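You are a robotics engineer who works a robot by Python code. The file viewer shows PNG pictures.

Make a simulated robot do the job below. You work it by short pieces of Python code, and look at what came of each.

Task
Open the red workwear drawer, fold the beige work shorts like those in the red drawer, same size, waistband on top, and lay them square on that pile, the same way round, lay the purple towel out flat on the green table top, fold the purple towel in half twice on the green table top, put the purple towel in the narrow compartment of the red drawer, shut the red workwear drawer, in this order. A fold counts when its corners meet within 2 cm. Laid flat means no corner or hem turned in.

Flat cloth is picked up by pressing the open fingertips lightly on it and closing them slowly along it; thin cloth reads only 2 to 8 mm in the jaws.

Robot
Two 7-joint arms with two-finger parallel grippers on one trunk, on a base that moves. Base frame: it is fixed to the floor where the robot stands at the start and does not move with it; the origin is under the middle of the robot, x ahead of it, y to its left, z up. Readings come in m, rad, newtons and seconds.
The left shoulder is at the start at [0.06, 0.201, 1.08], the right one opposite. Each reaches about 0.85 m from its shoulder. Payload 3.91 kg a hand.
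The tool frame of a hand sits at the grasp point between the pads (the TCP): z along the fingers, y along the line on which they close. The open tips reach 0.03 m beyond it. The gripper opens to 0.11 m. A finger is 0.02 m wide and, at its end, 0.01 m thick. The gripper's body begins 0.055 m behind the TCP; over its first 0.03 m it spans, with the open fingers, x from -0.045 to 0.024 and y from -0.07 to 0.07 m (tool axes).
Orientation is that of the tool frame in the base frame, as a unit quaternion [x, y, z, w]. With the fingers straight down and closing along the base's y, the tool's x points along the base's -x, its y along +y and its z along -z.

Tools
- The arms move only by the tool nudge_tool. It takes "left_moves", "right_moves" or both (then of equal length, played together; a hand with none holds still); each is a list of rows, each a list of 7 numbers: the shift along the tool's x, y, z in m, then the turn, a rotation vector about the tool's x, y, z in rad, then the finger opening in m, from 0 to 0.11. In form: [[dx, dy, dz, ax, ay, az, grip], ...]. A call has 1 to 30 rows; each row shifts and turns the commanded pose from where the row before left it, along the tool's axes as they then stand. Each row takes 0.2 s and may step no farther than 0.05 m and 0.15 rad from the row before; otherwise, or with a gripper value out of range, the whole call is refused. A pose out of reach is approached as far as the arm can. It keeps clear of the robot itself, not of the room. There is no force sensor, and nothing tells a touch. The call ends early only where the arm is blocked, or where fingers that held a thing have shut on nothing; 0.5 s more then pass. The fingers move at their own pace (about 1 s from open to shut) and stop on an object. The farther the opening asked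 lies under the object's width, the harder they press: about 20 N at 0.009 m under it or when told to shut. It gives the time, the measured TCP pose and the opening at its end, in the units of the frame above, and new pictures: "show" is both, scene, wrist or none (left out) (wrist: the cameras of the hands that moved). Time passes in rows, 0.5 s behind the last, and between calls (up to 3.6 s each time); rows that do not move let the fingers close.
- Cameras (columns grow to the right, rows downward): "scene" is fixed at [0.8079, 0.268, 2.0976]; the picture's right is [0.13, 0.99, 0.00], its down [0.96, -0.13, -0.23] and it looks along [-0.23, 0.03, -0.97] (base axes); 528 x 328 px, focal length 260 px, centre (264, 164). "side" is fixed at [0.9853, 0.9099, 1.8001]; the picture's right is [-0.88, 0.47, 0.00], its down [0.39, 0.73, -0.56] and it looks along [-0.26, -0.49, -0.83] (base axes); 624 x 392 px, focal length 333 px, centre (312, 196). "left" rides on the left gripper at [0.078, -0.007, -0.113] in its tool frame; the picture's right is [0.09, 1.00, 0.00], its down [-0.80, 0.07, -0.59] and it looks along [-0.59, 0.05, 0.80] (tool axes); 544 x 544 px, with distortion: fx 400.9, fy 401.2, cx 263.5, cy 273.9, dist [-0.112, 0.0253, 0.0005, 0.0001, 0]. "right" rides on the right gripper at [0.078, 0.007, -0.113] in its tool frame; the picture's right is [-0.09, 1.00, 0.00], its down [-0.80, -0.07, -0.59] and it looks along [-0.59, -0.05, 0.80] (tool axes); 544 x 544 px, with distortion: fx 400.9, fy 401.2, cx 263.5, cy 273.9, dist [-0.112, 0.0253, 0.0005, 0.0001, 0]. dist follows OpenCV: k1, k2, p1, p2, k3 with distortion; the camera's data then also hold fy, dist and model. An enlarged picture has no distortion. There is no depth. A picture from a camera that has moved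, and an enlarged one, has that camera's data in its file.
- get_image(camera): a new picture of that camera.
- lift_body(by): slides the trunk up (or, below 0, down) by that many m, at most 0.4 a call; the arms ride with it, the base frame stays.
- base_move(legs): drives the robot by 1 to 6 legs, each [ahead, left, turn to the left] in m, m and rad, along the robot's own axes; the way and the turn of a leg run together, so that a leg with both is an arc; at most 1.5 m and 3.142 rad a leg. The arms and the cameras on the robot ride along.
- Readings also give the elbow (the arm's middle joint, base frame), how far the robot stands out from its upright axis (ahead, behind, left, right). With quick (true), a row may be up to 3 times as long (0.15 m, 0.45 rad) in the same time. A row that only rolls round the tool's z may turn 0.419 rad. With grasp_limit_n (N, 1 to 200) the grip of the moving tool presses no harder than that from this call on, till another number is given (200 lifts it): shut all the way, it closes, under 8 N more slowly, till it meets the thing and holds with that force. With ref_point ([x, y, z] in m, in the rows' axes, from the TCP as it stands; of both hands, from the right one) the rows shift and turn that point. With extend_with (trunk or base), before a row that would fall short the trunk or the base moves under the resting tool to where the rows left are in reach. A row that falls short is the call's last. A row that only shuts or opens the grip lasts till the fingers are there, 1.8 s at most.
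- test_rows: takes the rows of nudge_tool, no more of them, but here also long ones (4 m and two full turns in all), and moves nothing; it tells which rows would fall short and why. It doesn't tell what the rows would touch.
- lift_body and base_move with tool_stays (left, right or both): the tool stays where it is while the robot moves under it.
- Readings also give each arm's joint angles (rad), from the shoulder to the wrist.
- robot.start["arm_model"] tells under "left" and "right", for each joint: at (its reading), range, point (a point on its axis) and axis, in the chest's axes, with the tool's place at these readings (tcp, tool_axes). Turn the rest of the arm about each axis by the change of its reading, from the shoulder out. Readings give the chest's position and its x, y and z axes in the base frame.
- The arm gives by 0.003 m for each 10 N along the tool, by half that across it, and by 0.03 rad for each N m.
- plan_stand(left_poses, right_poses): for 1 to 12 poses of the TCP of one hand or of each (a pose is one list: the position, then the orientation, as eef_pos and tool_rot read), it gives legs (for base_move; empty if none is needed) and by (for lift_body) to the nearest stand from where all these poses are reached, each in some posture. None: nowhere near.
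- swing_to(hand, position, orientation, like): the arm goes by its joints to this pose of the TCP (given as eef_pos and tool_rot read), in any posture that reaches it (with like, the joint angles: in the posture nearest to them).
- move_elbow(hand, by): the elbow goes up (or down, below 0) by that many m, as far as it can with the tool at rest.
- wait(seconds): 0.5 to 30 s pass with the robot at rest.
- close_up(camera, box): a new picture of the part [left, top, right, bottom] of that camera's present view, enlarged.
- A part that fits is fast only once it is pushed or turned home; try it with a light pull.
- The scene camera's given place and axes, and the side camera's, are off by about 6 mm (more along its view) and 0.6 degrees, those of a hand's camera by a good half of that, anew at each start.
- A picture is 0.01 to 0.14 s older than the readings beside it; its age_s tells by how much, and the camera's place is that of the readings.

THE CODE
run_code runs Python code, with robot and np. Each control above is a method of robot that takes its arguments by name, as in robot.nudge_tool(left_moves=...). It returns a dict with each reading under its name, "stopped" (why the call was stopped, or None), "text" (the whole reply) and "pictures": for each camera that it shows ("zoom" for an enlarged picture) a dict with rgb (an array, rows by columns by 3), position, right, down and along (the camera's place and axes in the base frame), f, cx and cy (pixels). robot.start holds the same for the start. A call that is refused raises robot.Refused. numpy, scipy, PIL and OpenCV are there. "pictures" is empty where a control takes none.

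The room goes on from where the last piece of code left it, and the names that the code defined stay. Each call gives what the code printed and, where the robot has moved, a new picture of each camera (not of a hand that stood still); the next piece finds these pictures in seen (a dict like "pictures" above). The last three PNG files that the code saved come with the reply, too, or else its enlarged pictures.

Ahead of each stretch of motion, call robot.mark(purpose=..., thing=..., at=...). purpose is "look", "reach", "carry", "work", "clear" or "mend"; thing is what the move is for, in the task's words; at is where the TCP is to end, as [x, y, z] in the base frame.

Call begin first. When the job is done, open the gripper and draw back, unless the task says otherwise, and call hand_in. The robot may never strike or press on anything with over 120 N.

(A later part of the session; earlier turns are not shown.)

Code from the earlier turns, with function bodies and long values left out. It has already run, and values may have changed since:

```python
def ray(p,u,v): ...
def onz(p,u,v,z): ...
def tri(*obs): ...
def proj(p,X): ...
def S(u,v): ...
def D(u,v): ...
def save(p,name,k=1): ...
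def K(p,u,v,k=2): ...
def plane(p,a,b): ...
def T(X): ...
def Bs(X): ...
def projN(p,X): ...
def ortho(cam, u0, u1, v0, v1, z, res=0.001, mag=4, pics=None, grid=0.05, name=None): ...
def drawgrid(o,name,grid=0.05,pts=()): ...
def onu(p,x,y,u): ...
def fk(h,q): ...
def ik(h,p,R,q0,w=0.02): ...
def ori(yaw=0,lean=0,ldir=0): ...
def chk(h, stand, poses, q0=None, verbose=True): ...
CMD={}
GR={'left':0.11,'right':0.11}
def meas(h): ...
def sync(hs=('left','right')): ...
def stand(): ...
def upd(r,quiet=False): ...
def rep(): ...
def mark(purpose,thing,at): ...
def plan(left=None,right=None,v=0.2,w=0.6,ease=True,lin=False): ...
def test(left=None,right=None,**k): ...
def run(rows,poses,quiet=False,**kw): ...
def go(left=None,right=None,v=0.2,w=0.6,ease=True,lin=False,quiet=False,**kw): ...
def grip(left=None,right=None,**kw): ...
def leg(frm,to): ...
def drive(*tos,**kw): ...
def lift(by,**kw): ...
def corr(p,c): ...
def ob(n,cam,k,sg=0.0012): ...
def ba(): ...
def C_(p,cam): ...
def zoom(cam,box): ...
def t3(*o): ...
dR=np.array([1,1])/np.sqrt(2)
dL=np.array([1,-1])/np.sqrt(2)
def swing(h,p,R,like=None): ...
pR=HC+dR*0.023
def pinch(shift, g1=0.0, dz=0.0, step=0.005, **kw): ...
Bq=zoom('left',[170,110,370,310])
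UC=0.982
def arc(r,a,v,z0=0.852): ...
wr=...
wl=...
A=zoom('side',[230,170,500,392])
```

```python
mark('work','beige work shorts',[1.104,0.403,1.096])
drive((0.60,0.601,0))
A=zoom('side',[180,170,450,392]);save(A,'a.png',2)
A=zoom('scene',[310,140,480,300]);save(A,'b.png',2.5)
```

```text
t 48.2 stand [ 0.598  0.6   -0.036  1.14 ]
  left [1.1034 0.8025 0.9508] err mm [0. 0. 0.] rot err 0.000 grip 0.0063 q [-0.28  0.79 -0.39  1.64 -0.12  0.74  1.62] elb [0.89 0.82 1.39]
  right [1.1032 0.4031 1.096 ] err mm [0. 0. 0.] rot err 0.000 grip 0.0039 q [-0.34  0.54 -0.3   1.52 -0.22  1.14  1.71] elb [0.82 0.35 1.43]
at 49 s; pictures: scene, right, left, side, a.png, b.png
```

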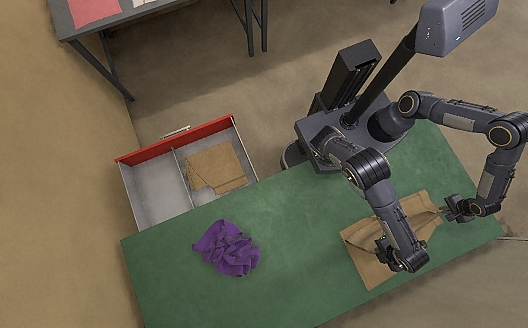

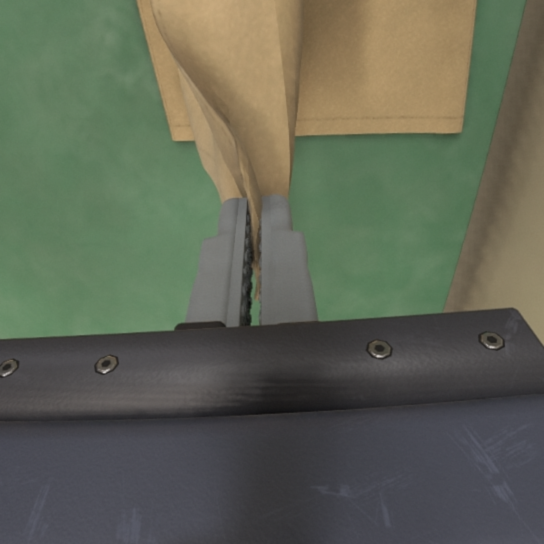

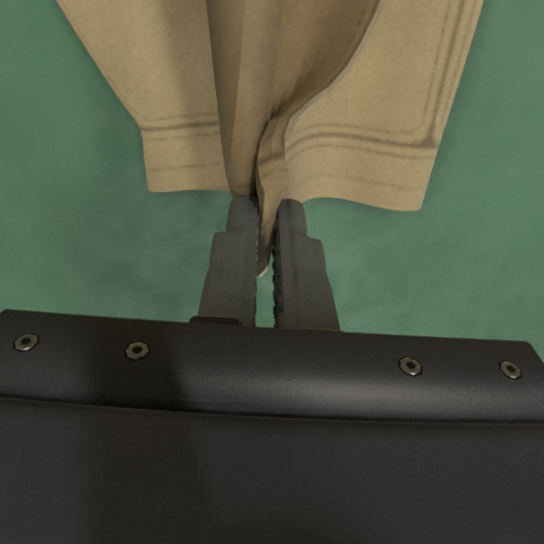

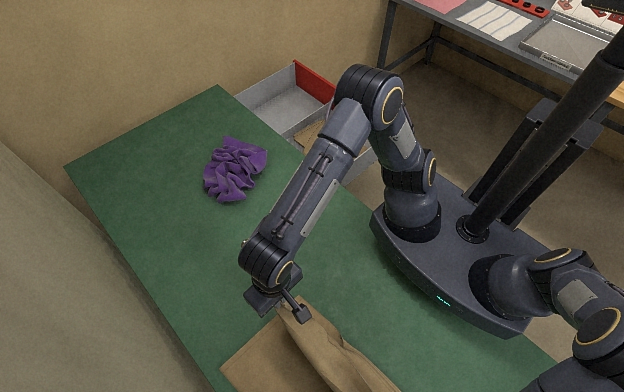

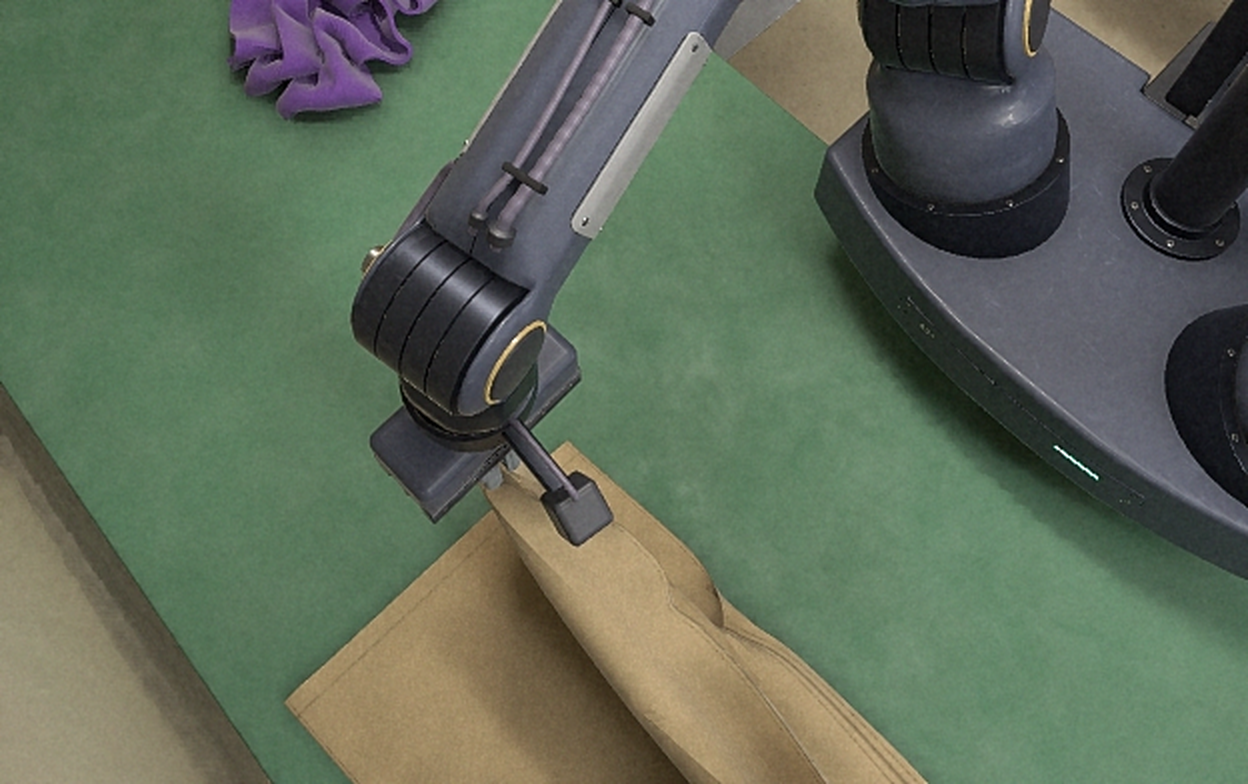

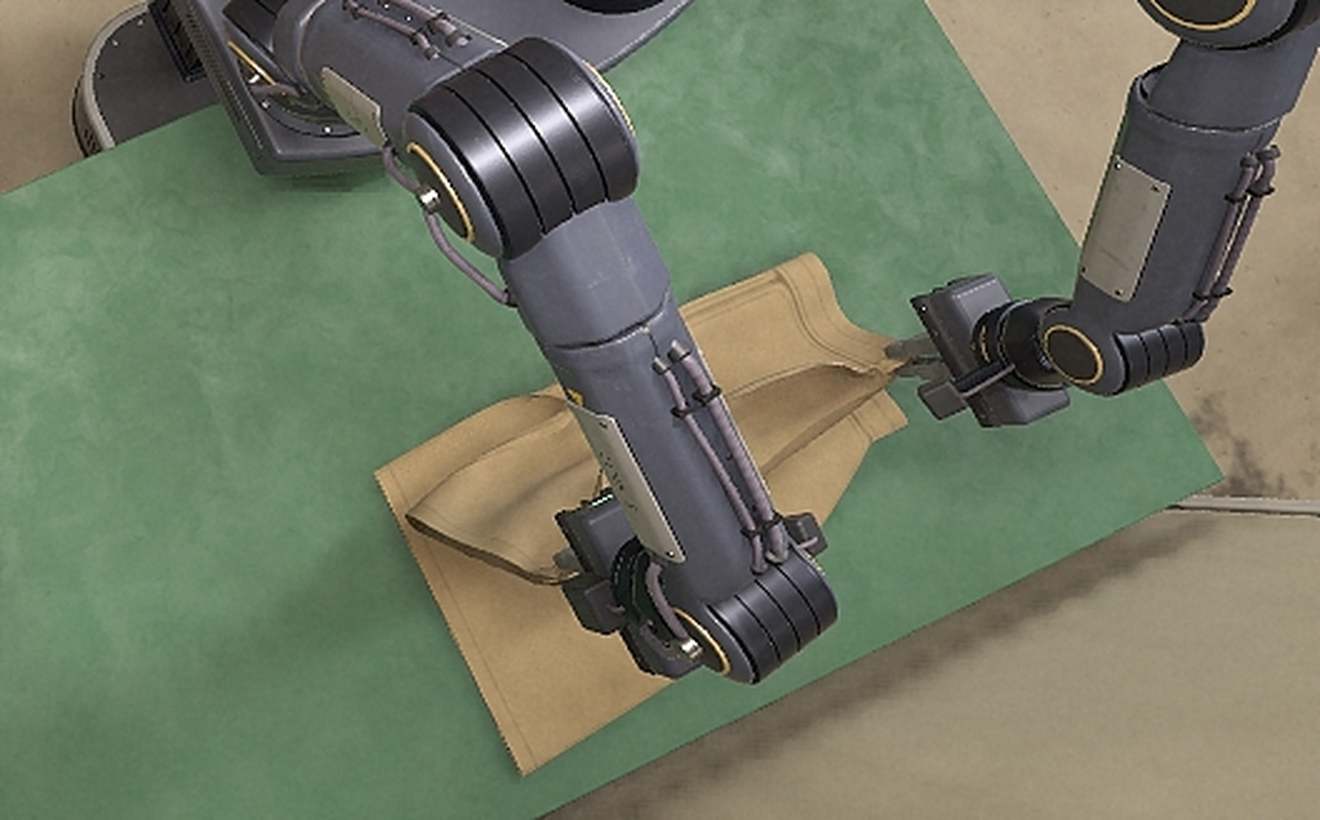

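```python
for zz in(0.83,0.85,0.87,0.89,0.91):
    x=T(onz(*K(A,407,517,2.5),zz));print(x,np.linalg.norm(x-[0.985,0.548,0.83]),np.linalg.norm(x-meas('right')[0]+[0,0,0.03]))
print([T(onz(*K(A,*q,2.5),0.826)) for q in[(374,472),(524,776),(907,422),(812,252)]])
Z=zoom('scene',[345,205,433,260]);save(Z,'a.png',2.5)
```

```text
[1.0606 0.3681 0.83  ] 0.19516839094164143 0.2423732374327774
[1.0573 0.3629 0.85  ] 0.19972800800391777 0.2244708983131593
[1.054  0.3577 0.87  ] 0.20631831425117145 0.20713516217956895
[1.0507 0.3525 0.89  ] 0.21475243808964228 0.19052075973122826
[1.0474 0.3474 0.91  ] 0.22482296544440167 0.17483345681459508
[array([1.0134, 0.3599, 0.826 ]), array([1.2968, 0.3603, 0.826 ]), array([1.1743, 0.8379, 0.826 ]), array([1.0014, 0.8424, 0.826 ])]
at 49 s; pictures: a.png
```

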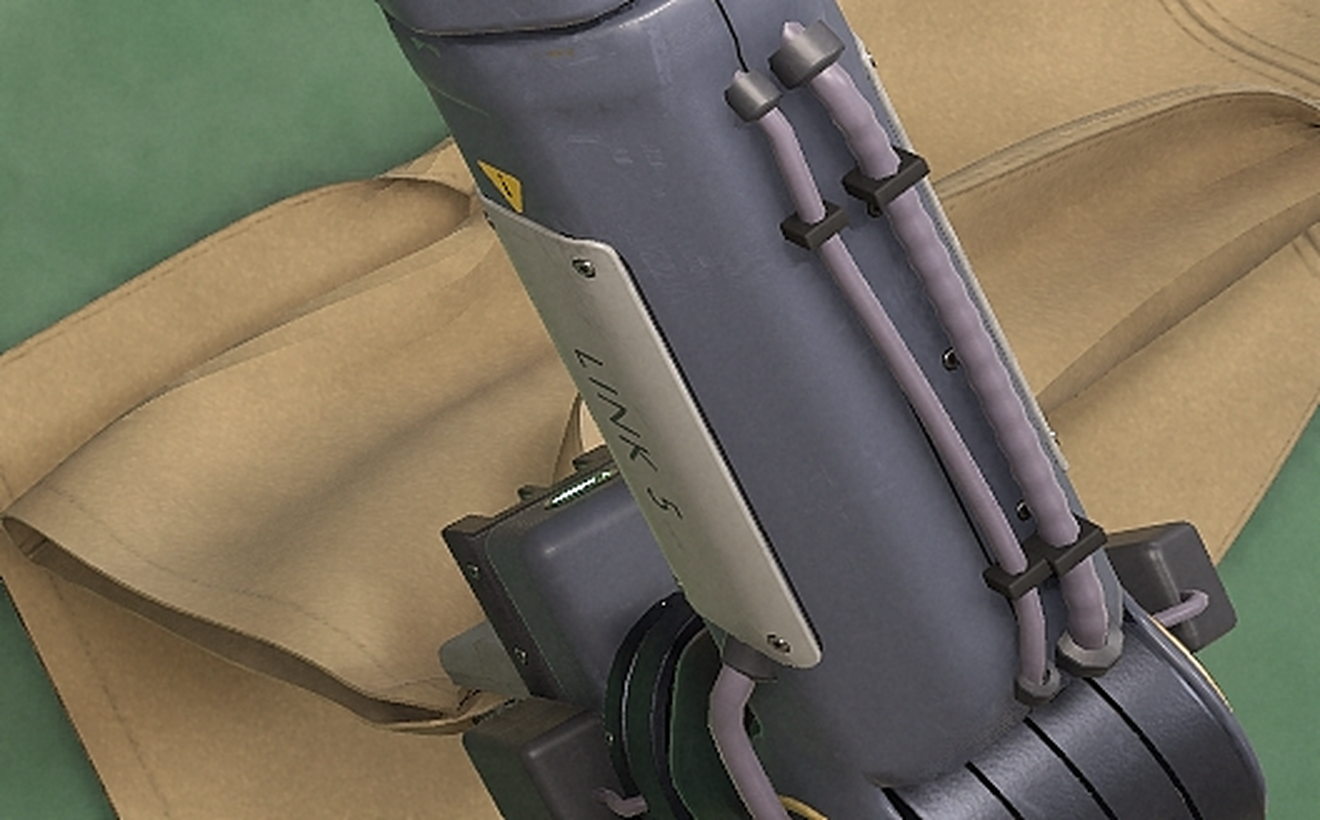

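```python
def arc2(r,a,v,z0=0.855): a=np.radians(a);return [UC+r*np.cos(a),v,z0+r*np.sin(a)]
wr=[(arc2(0.274,48,0.400),ori(-105)),(arc2(0.276,30,0.398),ori(-120)),(arc2(0.277,13,0.396),ori(-133))]
wl=[(arc2(0.152,31,0.805),ori(105)),(arc2(0.151,23,0.806),ori(120)),(arc2(0.150,14,0.807),ori(133))]
print([round(np.linalg.norm(np.array(a[0])-b[0]),3) for a,b in zip(wr,wl)],wr[-1][0],wl[-1][0])
r=test(left=wl,right=wr,v=0.12)
if 'every row' in r['text']:
    mark('work','beige work shorts',wr[-1][0])
    go(left=wl,right=wr,v=0.12)
    O=ortho('scene',0.9,1.36,0.28,0.92,0.83,res=0.0006,mag=4,name='a.png',grid=0.05)
    A=zoom('side',[190,260,400,392]);save(A,'b.png',2)
```

```text
[np.float64(0.427), np.float64(0.427), np.float64(0.43)] [np.float64(1.25190050794551), 0.396, np.float64(0.9173114420532505)] [np.float64(1.1275443589413994), 0.807, np.float64(0.8912882843399501)]
13 rows: every row is in reach
t 52.2 stand [ 0.597  0.6   -0.036  1.14 ]
  left [1.127  0.807  0.8915] err mm [-0.6 -0.   0.2] rot err 0.001 grip 0.006 q [-0.31  1.   -0.54  1.54  0.16  0.68  2.19] elb [0.93 0.78 1.34]
  right [1.2514 0.3956 0.918 ] err mm [-0.5 -0.4  0.7] rot err 0.005 grip 0.0039 q [-0.15  1.21 -0.41  0.86  0.03  1.09  2.31] elb [0.97 0.4  1.27]
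at 52 s; pictures: scene, right, left, side, a.png, b.png
```

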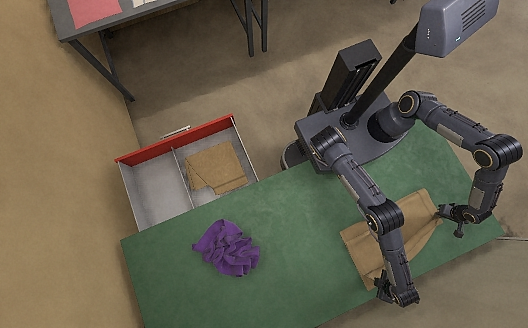

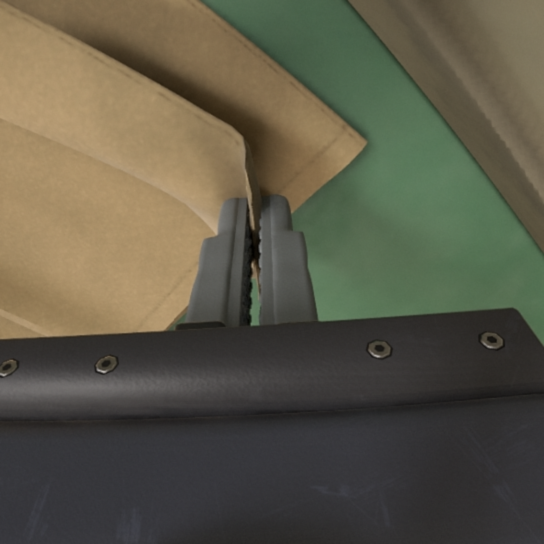

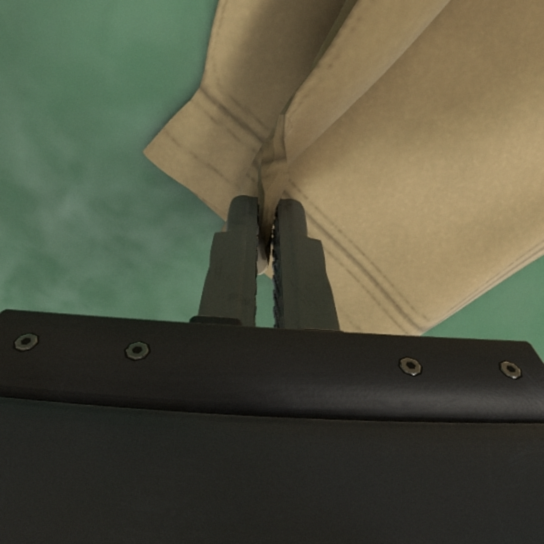

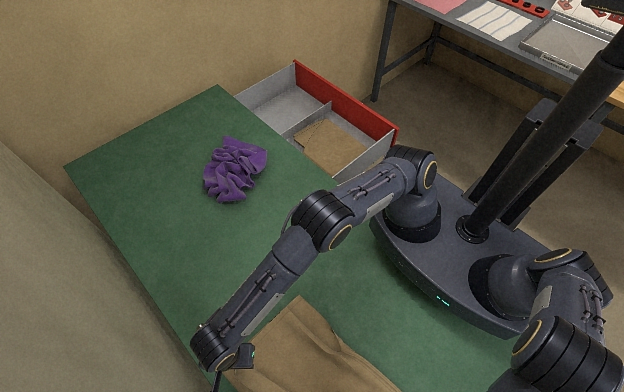

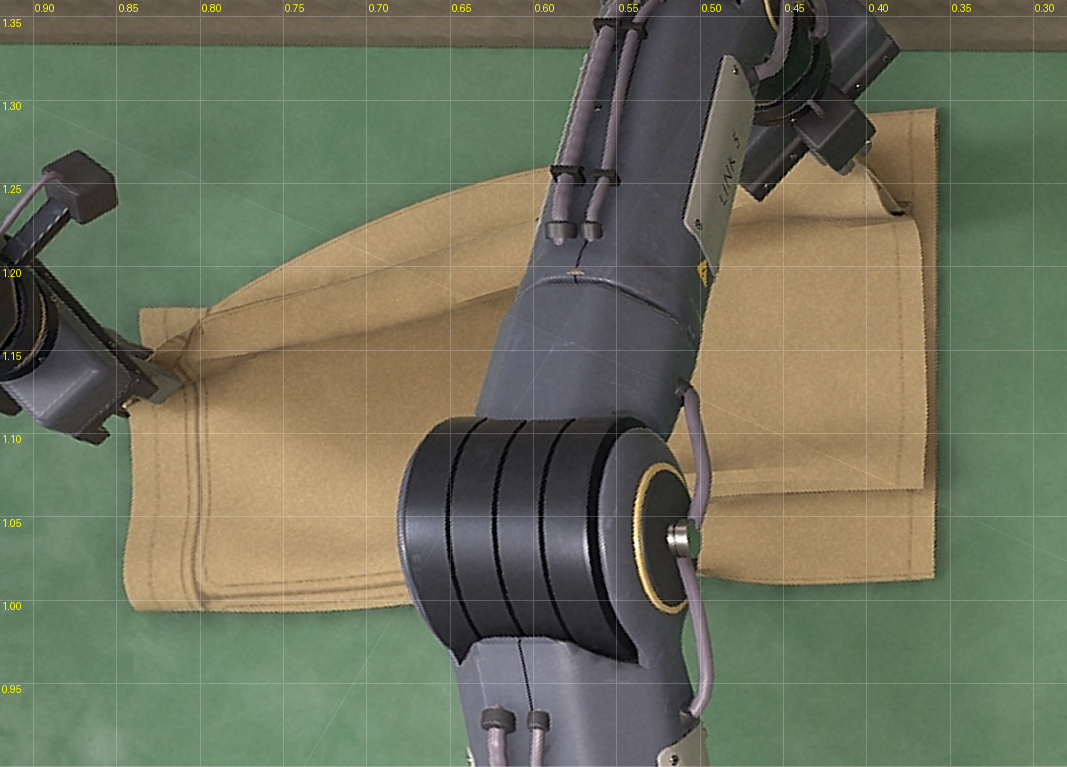

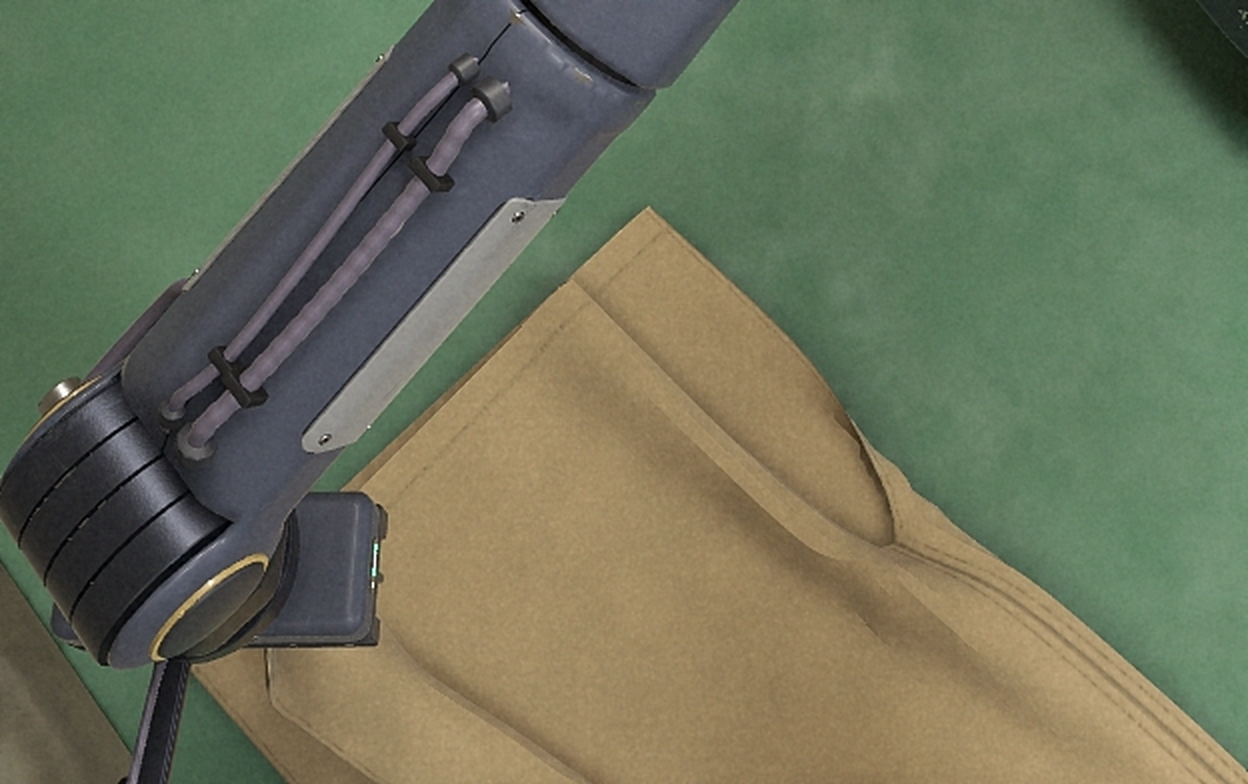

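```python
A=zoom('right',[130,60,390,320]);Bq=zoom('left',[130,60,390,320]);save(np.hstack([A['rgb'],Bq['rgb']]),'a.png',1.4)
Z=zoom('scene',[345,255,433,310]);save(Z,'b.png',2.5)
Z2=zoom('scene',[400,180,488,235]);save(Z2,'c.png',2.5)
```

```text
at 52 s; pictures: a.png, b.png, c.png
```

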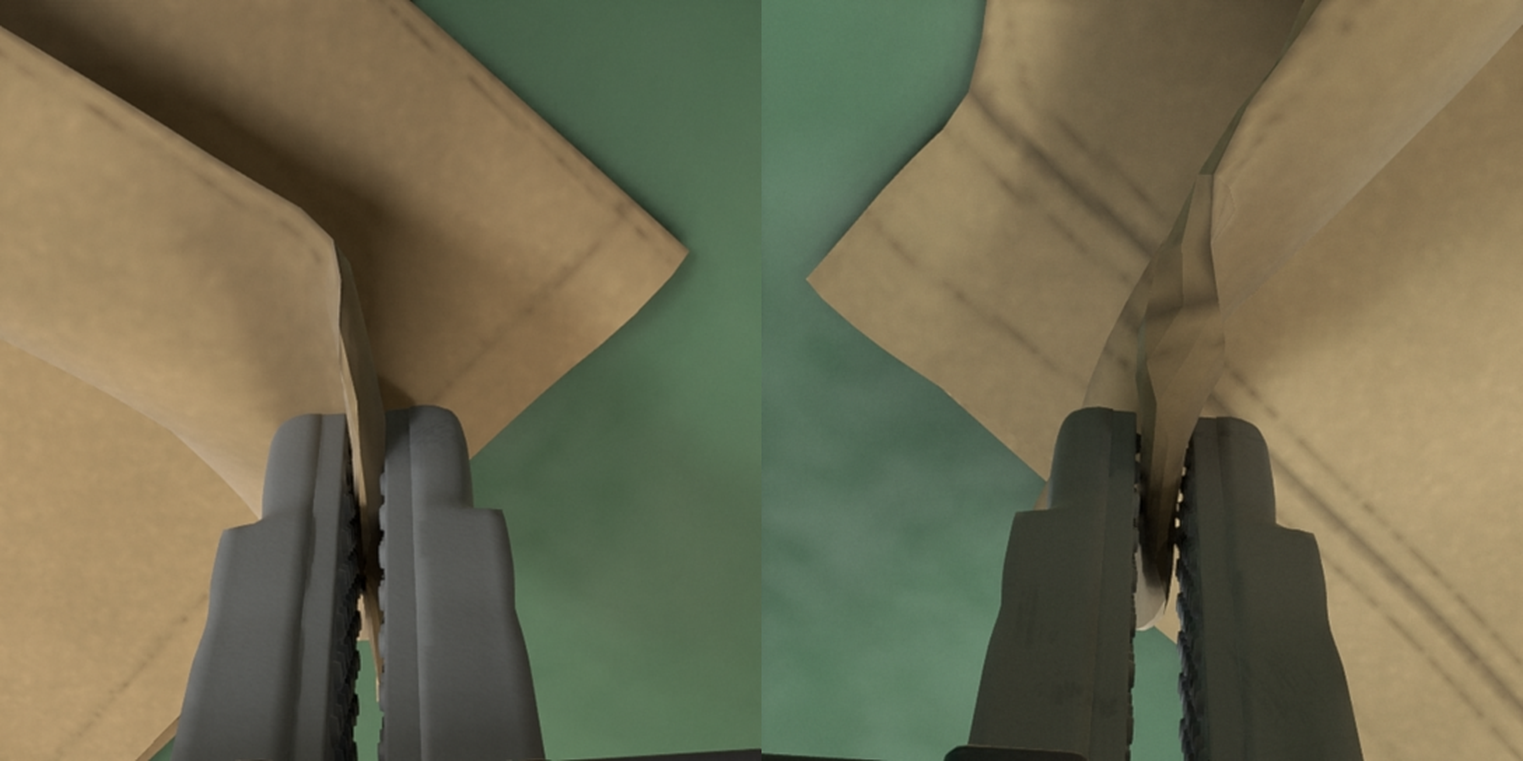

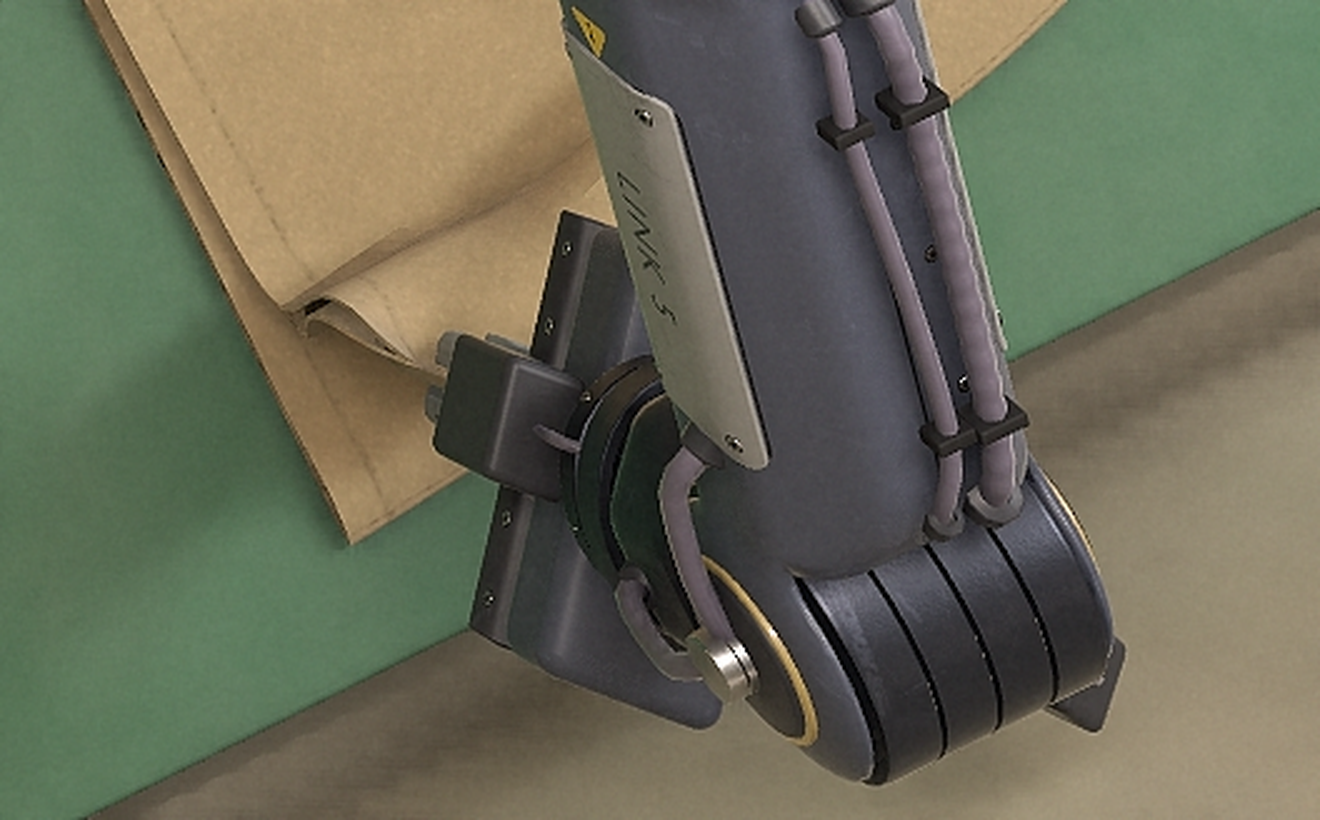

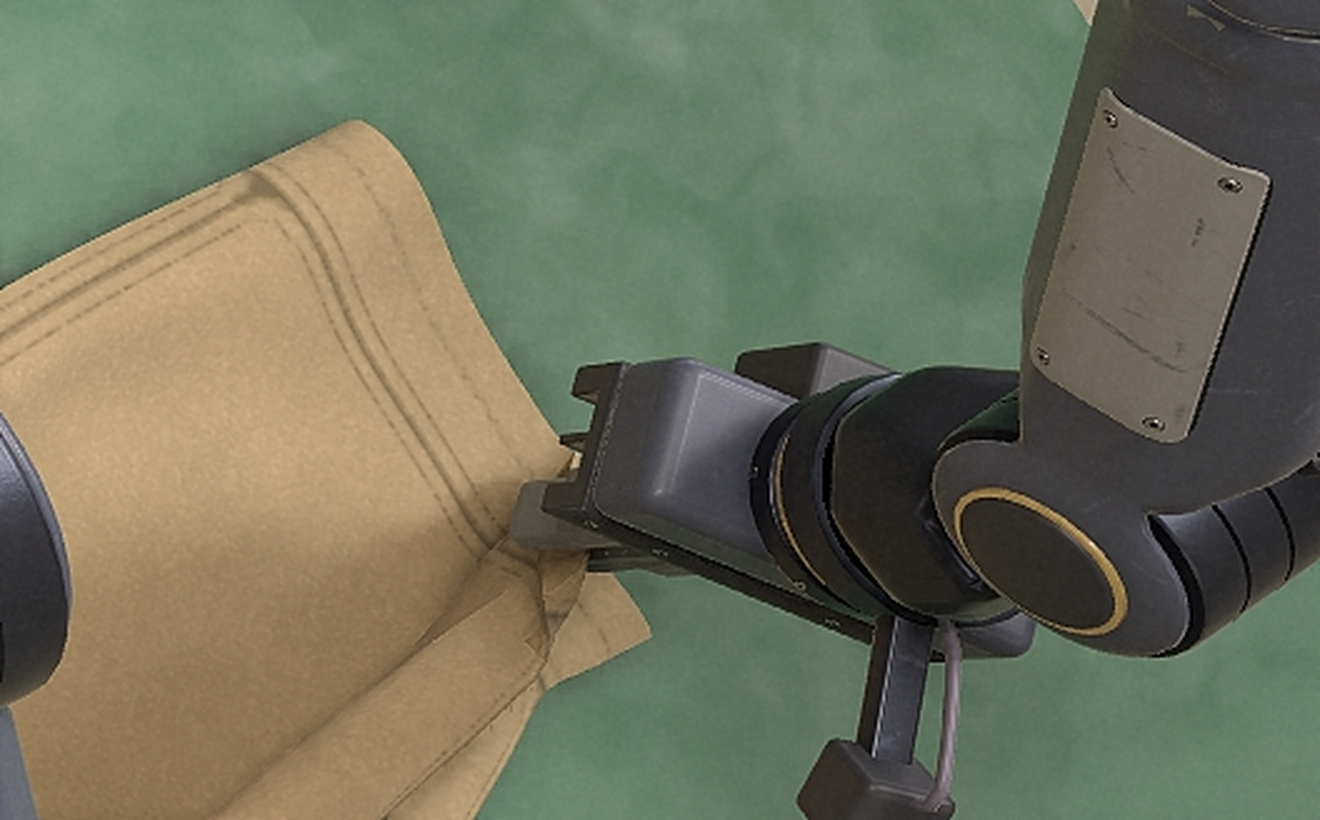

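```python
def pt(du,v,h): return [UC+du,v,0.853+h]
wr=[(pt(0.17,0.397,0.15),ori(-128)),(pt(0.075,0.399,0.238),ori(-120)),(pt(0.02,0.400,0.258),ori(-115))]
wl=[(pt(0.09,0.806,0.085),ori(128)),(pt(0.04,0.806,0.125),ori(120)),(pt(0.005,0.806,0.138),ori(115))]
print([round(np.linalg.norm(np.array(a[0])-b[0]),3) for a,b in zip(wr,wl)])
mark('mend','beige work shorts',wr[-1][0])
go(left=wl,right=wr,v=0.12)
O=ortho('scene',0.85,1.36,0.28,0.92,0.83,res=0.0006,mag=4,name='a.png',grid=0.05)
A=zoom('side',[190,240,440,392]);save(A,'b.png',2)
```

```text
[np.float64(0.422), np.float64(0.424), np.float64(0.424)]
t 56.1 stand [ 0.597  0.6   -0.036  1.14 ]
  left [0.9867 0.8059 0.9904] err mm [-0.3 -0.1 -0.6] rot err 0.007 grip 0.006 q [-0.58  0.52 -0.66  2.07 -0.06  0.64  2.05] elb [0.8  0.81 1.45]
  right [1.0008 0.4002 1.1105] err mm [-1.2  0.2 -0.5] rot err 0.006 grip 0.0039 q [-0.58  0.27 -0.47  1.88 -0.26  1.08  2.26] elb [0.73 0.33 1.46]
at 57 s; pictures: scene, right, left, side, a.png, b.png
```

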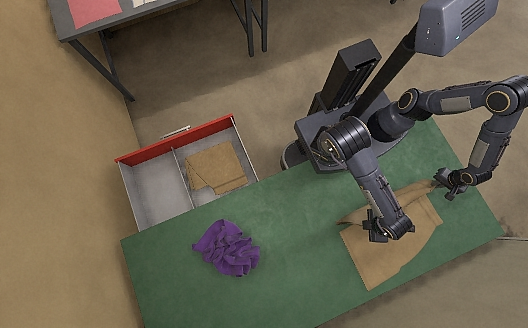

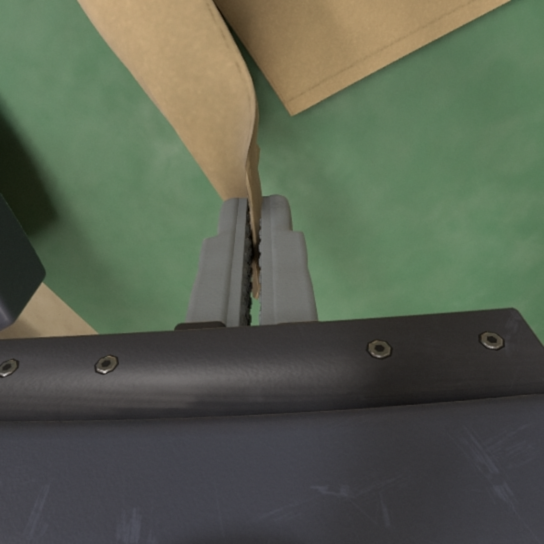

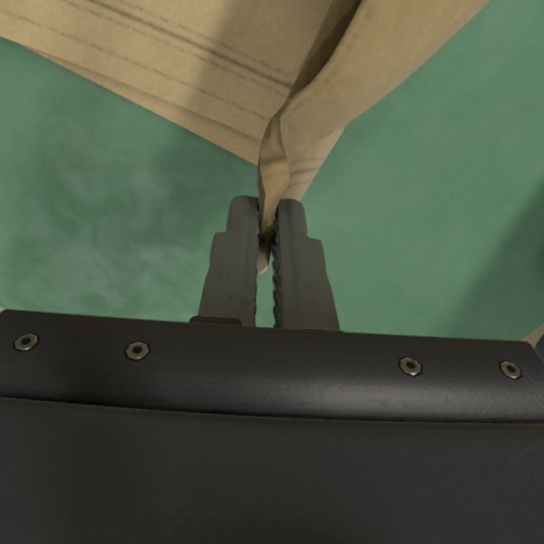

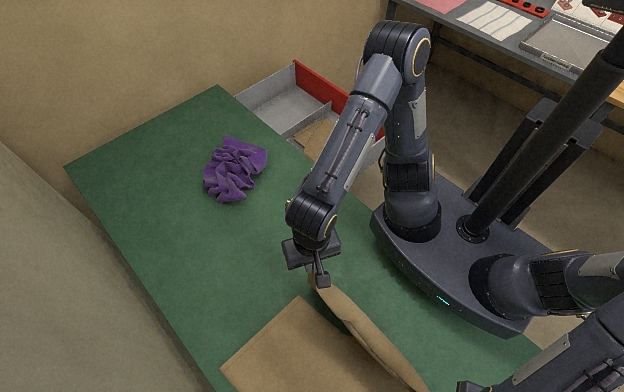

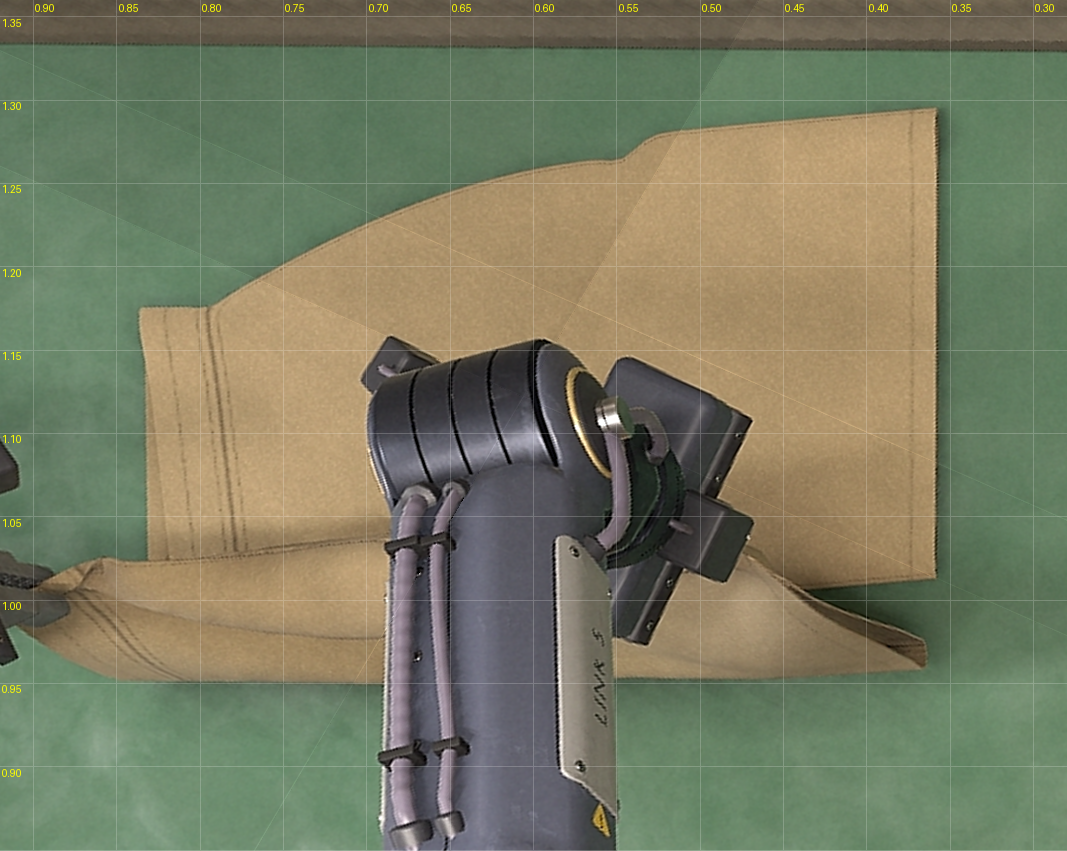

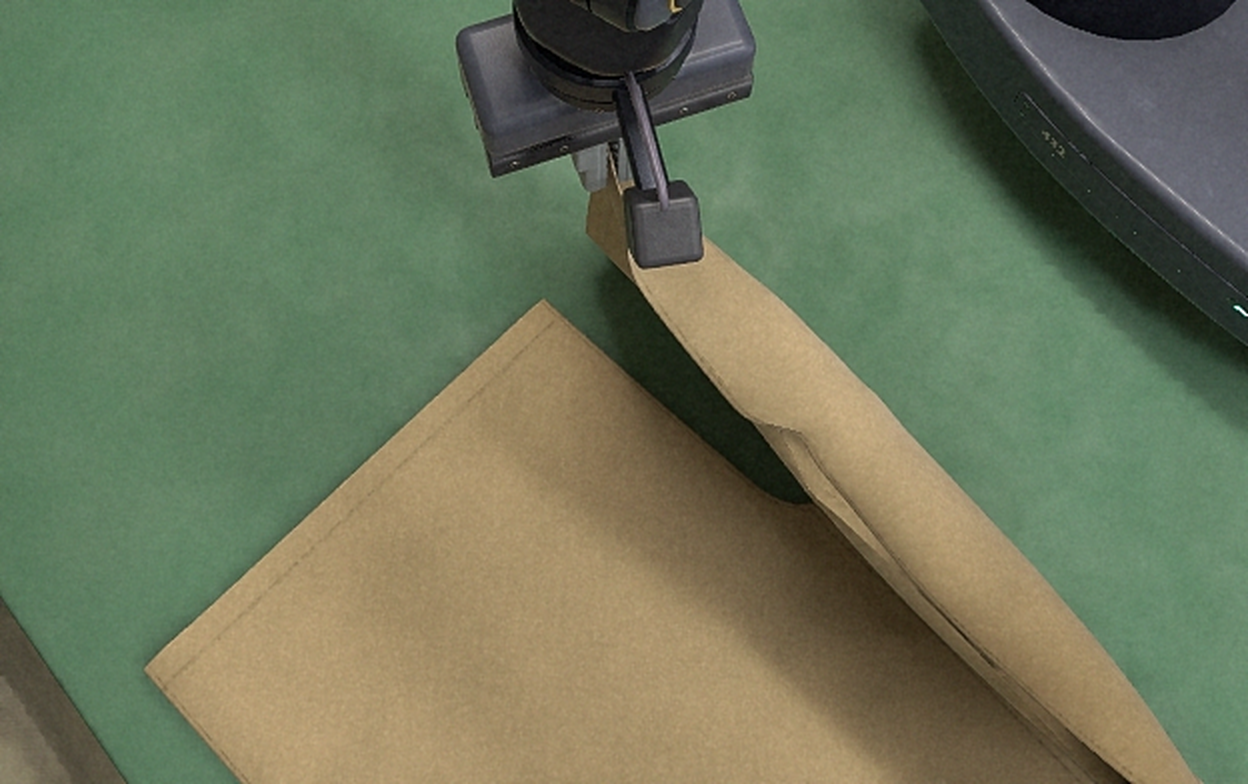

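```python
wr=[(pt(0.064,0.399,0.254),ori(-120)),(pt(0.082,0.398,0.226),ori(-123)),(pt(0.168,0.396,0.13),ori(-130)),(pt(0.243,0.394,0.046),ori(-135))]
wl=[(pt(0.032,0.806,0.135),ori(120)),(pt(0.044,0.806,0.121),ori(123)),(pt(0.088,0.806,0.072),ori(130)),(pt(0.123,0.806,0.032),ori(135))]
print([round(np.linalg.norm(np.array(a[0])-b[0]),3) for a,b in zip(wr,wl)])
mark('work','beige work shorts',wr[-1][0])
go(left=wl,right=wr,v=[0.06,0.06,0.11,0.11])
O=ortho('scene',0.9,1.36,0.28,0.92,0.83,res=0.0006,mag=4,name='a.png',grid=0.05)
A=zoom('side',[190,260,400,392]);save(A,'b.png',2)
```

```text
[np.float64(0.425), np.float64(0.423), np.float64(0.422), np.float64(0.429)]
t 61.6 stand [ 0.597  0.6   -0.036  1.14 ]
  left [1.1039 0.8055 0.8846] err mm [-1.1 -0.5 -0.4] rot err 0.003 grip 0.006 q [-0.32  0.98 -0.55  1.63  0.17  0.61  2.22] elb [0.92 0.78 1.35]
  right [1.2249 0.394  0.8996] err mm [-0.1  0.   0.6] rot err 0.002 grip 0.0039 q [-0.17  1.17 -0.42  1.03  0.04  0.97  2.33] elb [0.96 0.4  1.28]
at 62 s; pictures: scene, right, left, side, a.png, b.png
```

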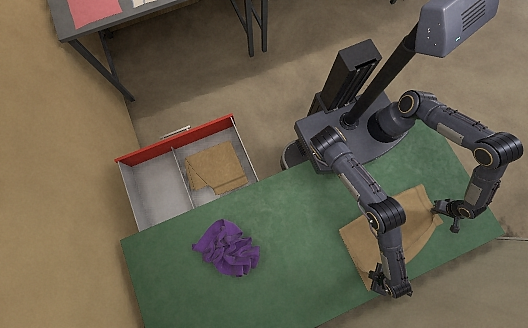

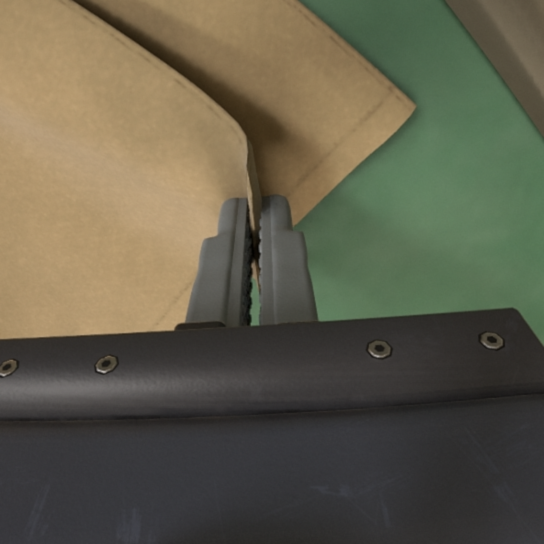

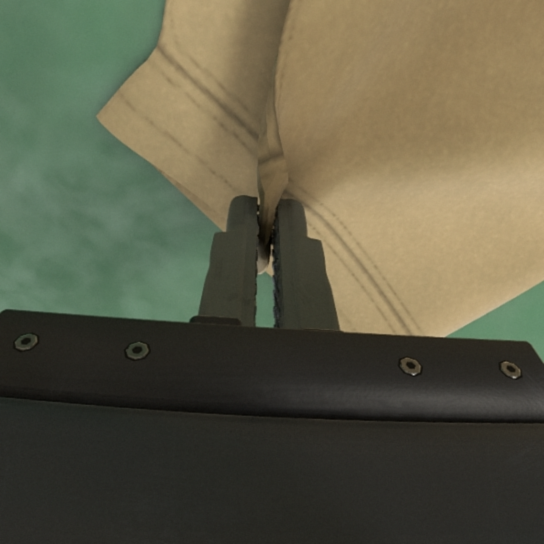

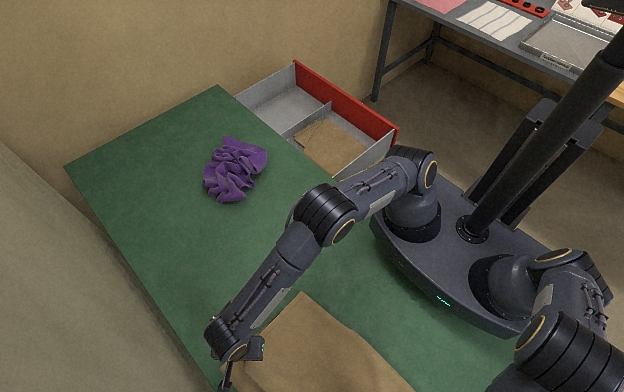

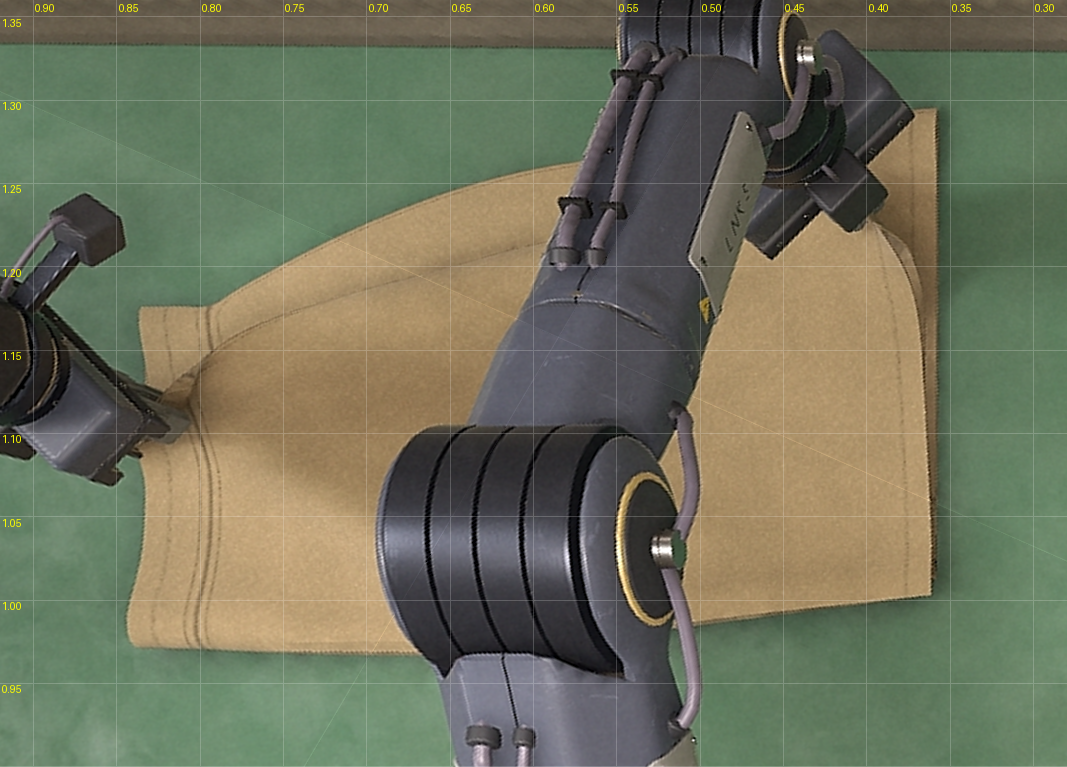

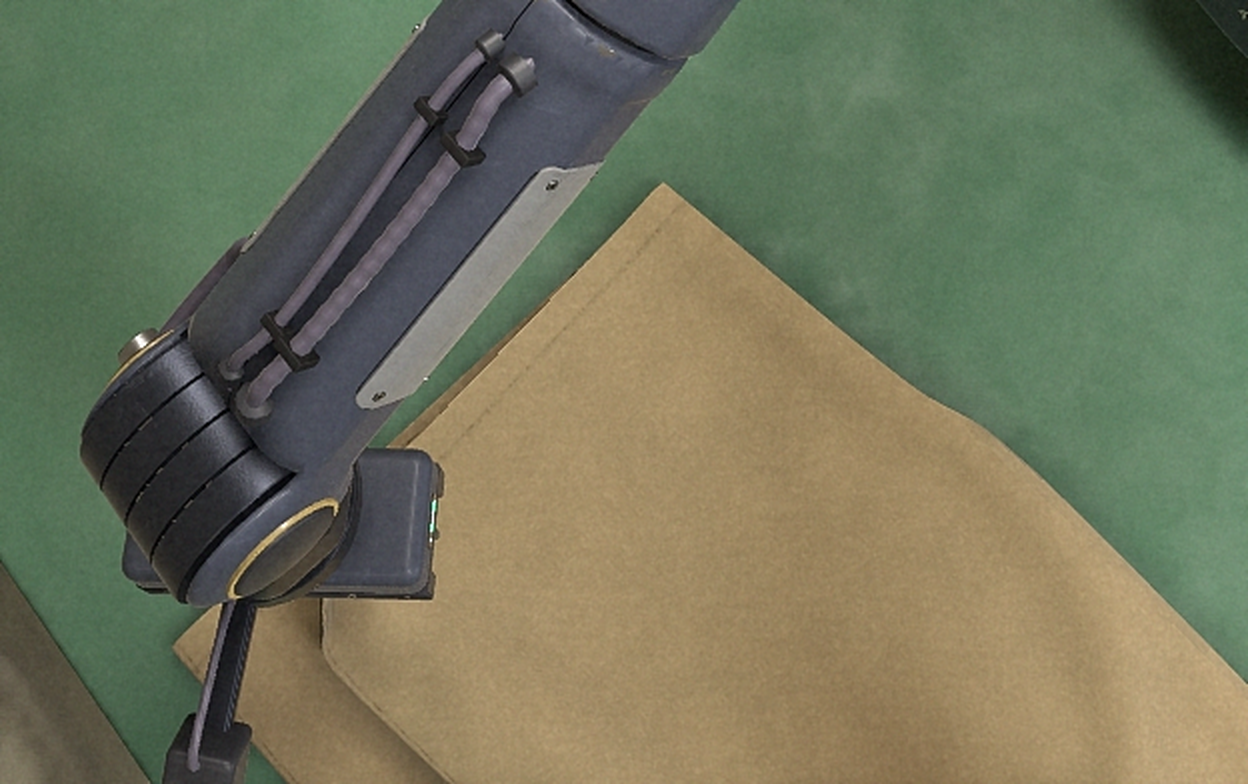

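```python
wr=[(pt(0.270,0.393,0.017),)];wl=[(pt(0.151,0.806,0.017),)]
mark('work','beige work shorts',wr[-1][0])
go(left=wl,right=wr,v=0.04)
O=ortho('scene',0.9,1.36,0.28,0.92,0.83,res=0.0006,mag=4,name='a.png',grid=0.05)
```

```text
t 63.5 stand [ 0.597  0.6   -0.036  1.14 ]
  left [1.1328 0.8063 0.8702] err mm [-0.2  0.3  0.2] rot err 0.003 grip 0.006 q [-0.28  1.06 -0.53  1.5   0.18  0.66  2.22] elb [0.94 0.78 1.32]
  right [1.2517 0.3921 0.8705] err mm [-0.3 -0.9  0.5] rot err 0.002 grip 0.0039 q [-0.11  1.3  -0.41  0.83  0.05  1.03  2.33] elb [0.98 0.4  1.24]
at 64 s; pictures: scene, right, left, side, a.png
```

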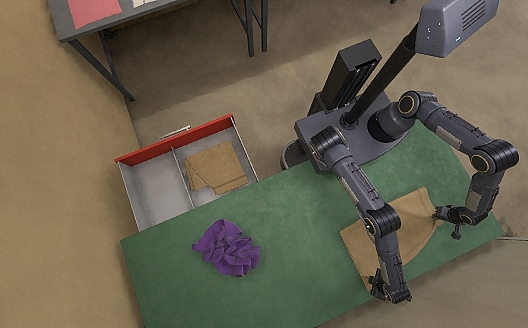

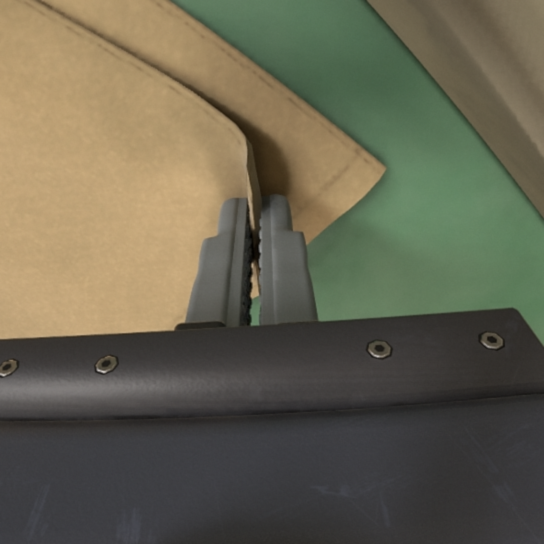

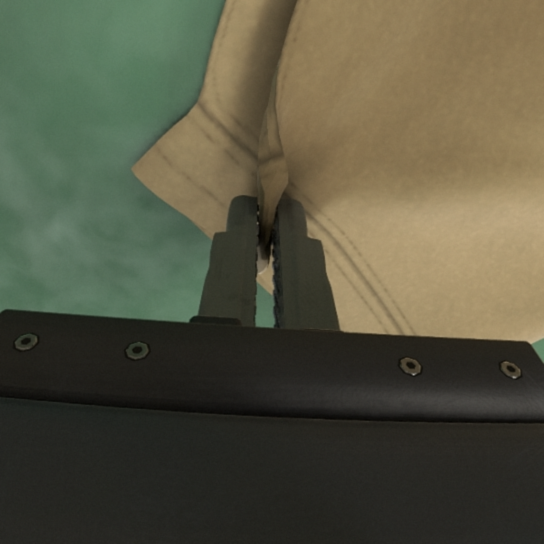

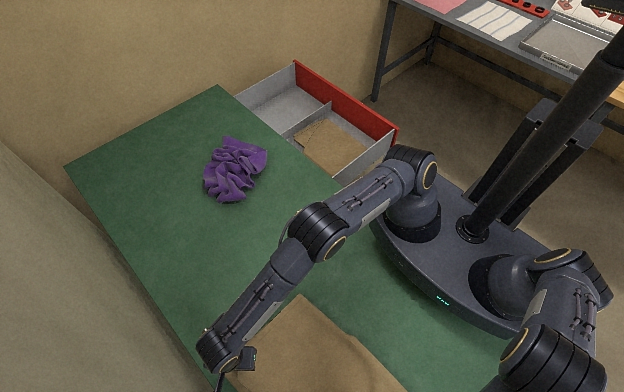

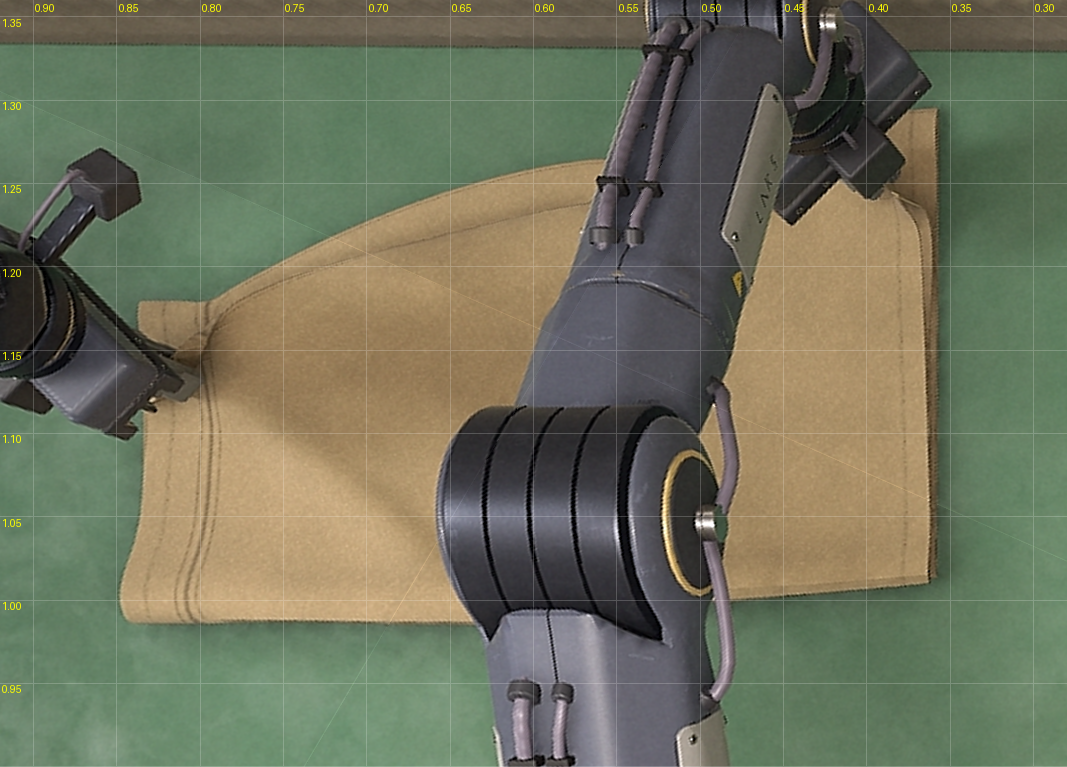

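```python
mark('clear','beige work shorts',[1.26,0.35,0.92])
go(left=[(pt(0.157,0.807,0.017),None,0.0)],right=[(pt(0.276,0.392,0.017),None,0.0)],v=0.04,quiet=True)
go(left=[(pt(0.164,0.814,0.018),None,0.03),(pt(0.168,0.818,0.02),None,0.034)],right=[(pt(0.282,0.385,0.018),None,0.03),(pt(0.285,0.381,0.02),None,0.034)],v=0.025)
A=zoom('right',[130,60,390,320]);Bq=zoom('left',[130,60,390,320]);save(np.hstack([A['rgb'],Bq['rgb']]),'a.png',1.4)
```

```text
t 65.7 stand [ 0.597  0.6   -0.036  1.14 ]
  left [1.1497 0.8186 0.8732] err mm [-0.3  0.6  0.2] rot err 0.007 grip 0.0342 q [-0.25  1.07 -0.53  1.42  0.18  0.7   2.19] elb [0.95 0.79 1.32]
  right [1.2675 0.3802 0.8737] err mm [ 0.5 -0.8  0.7] rot err 0.003 grip 0.033 q [-0.08  1.35 -0.41  0.7   0.06  1.11  2.31] elb [0.99 0.39 1.22]
at 66 s; pictures: scene, right, left, side, a.png
```

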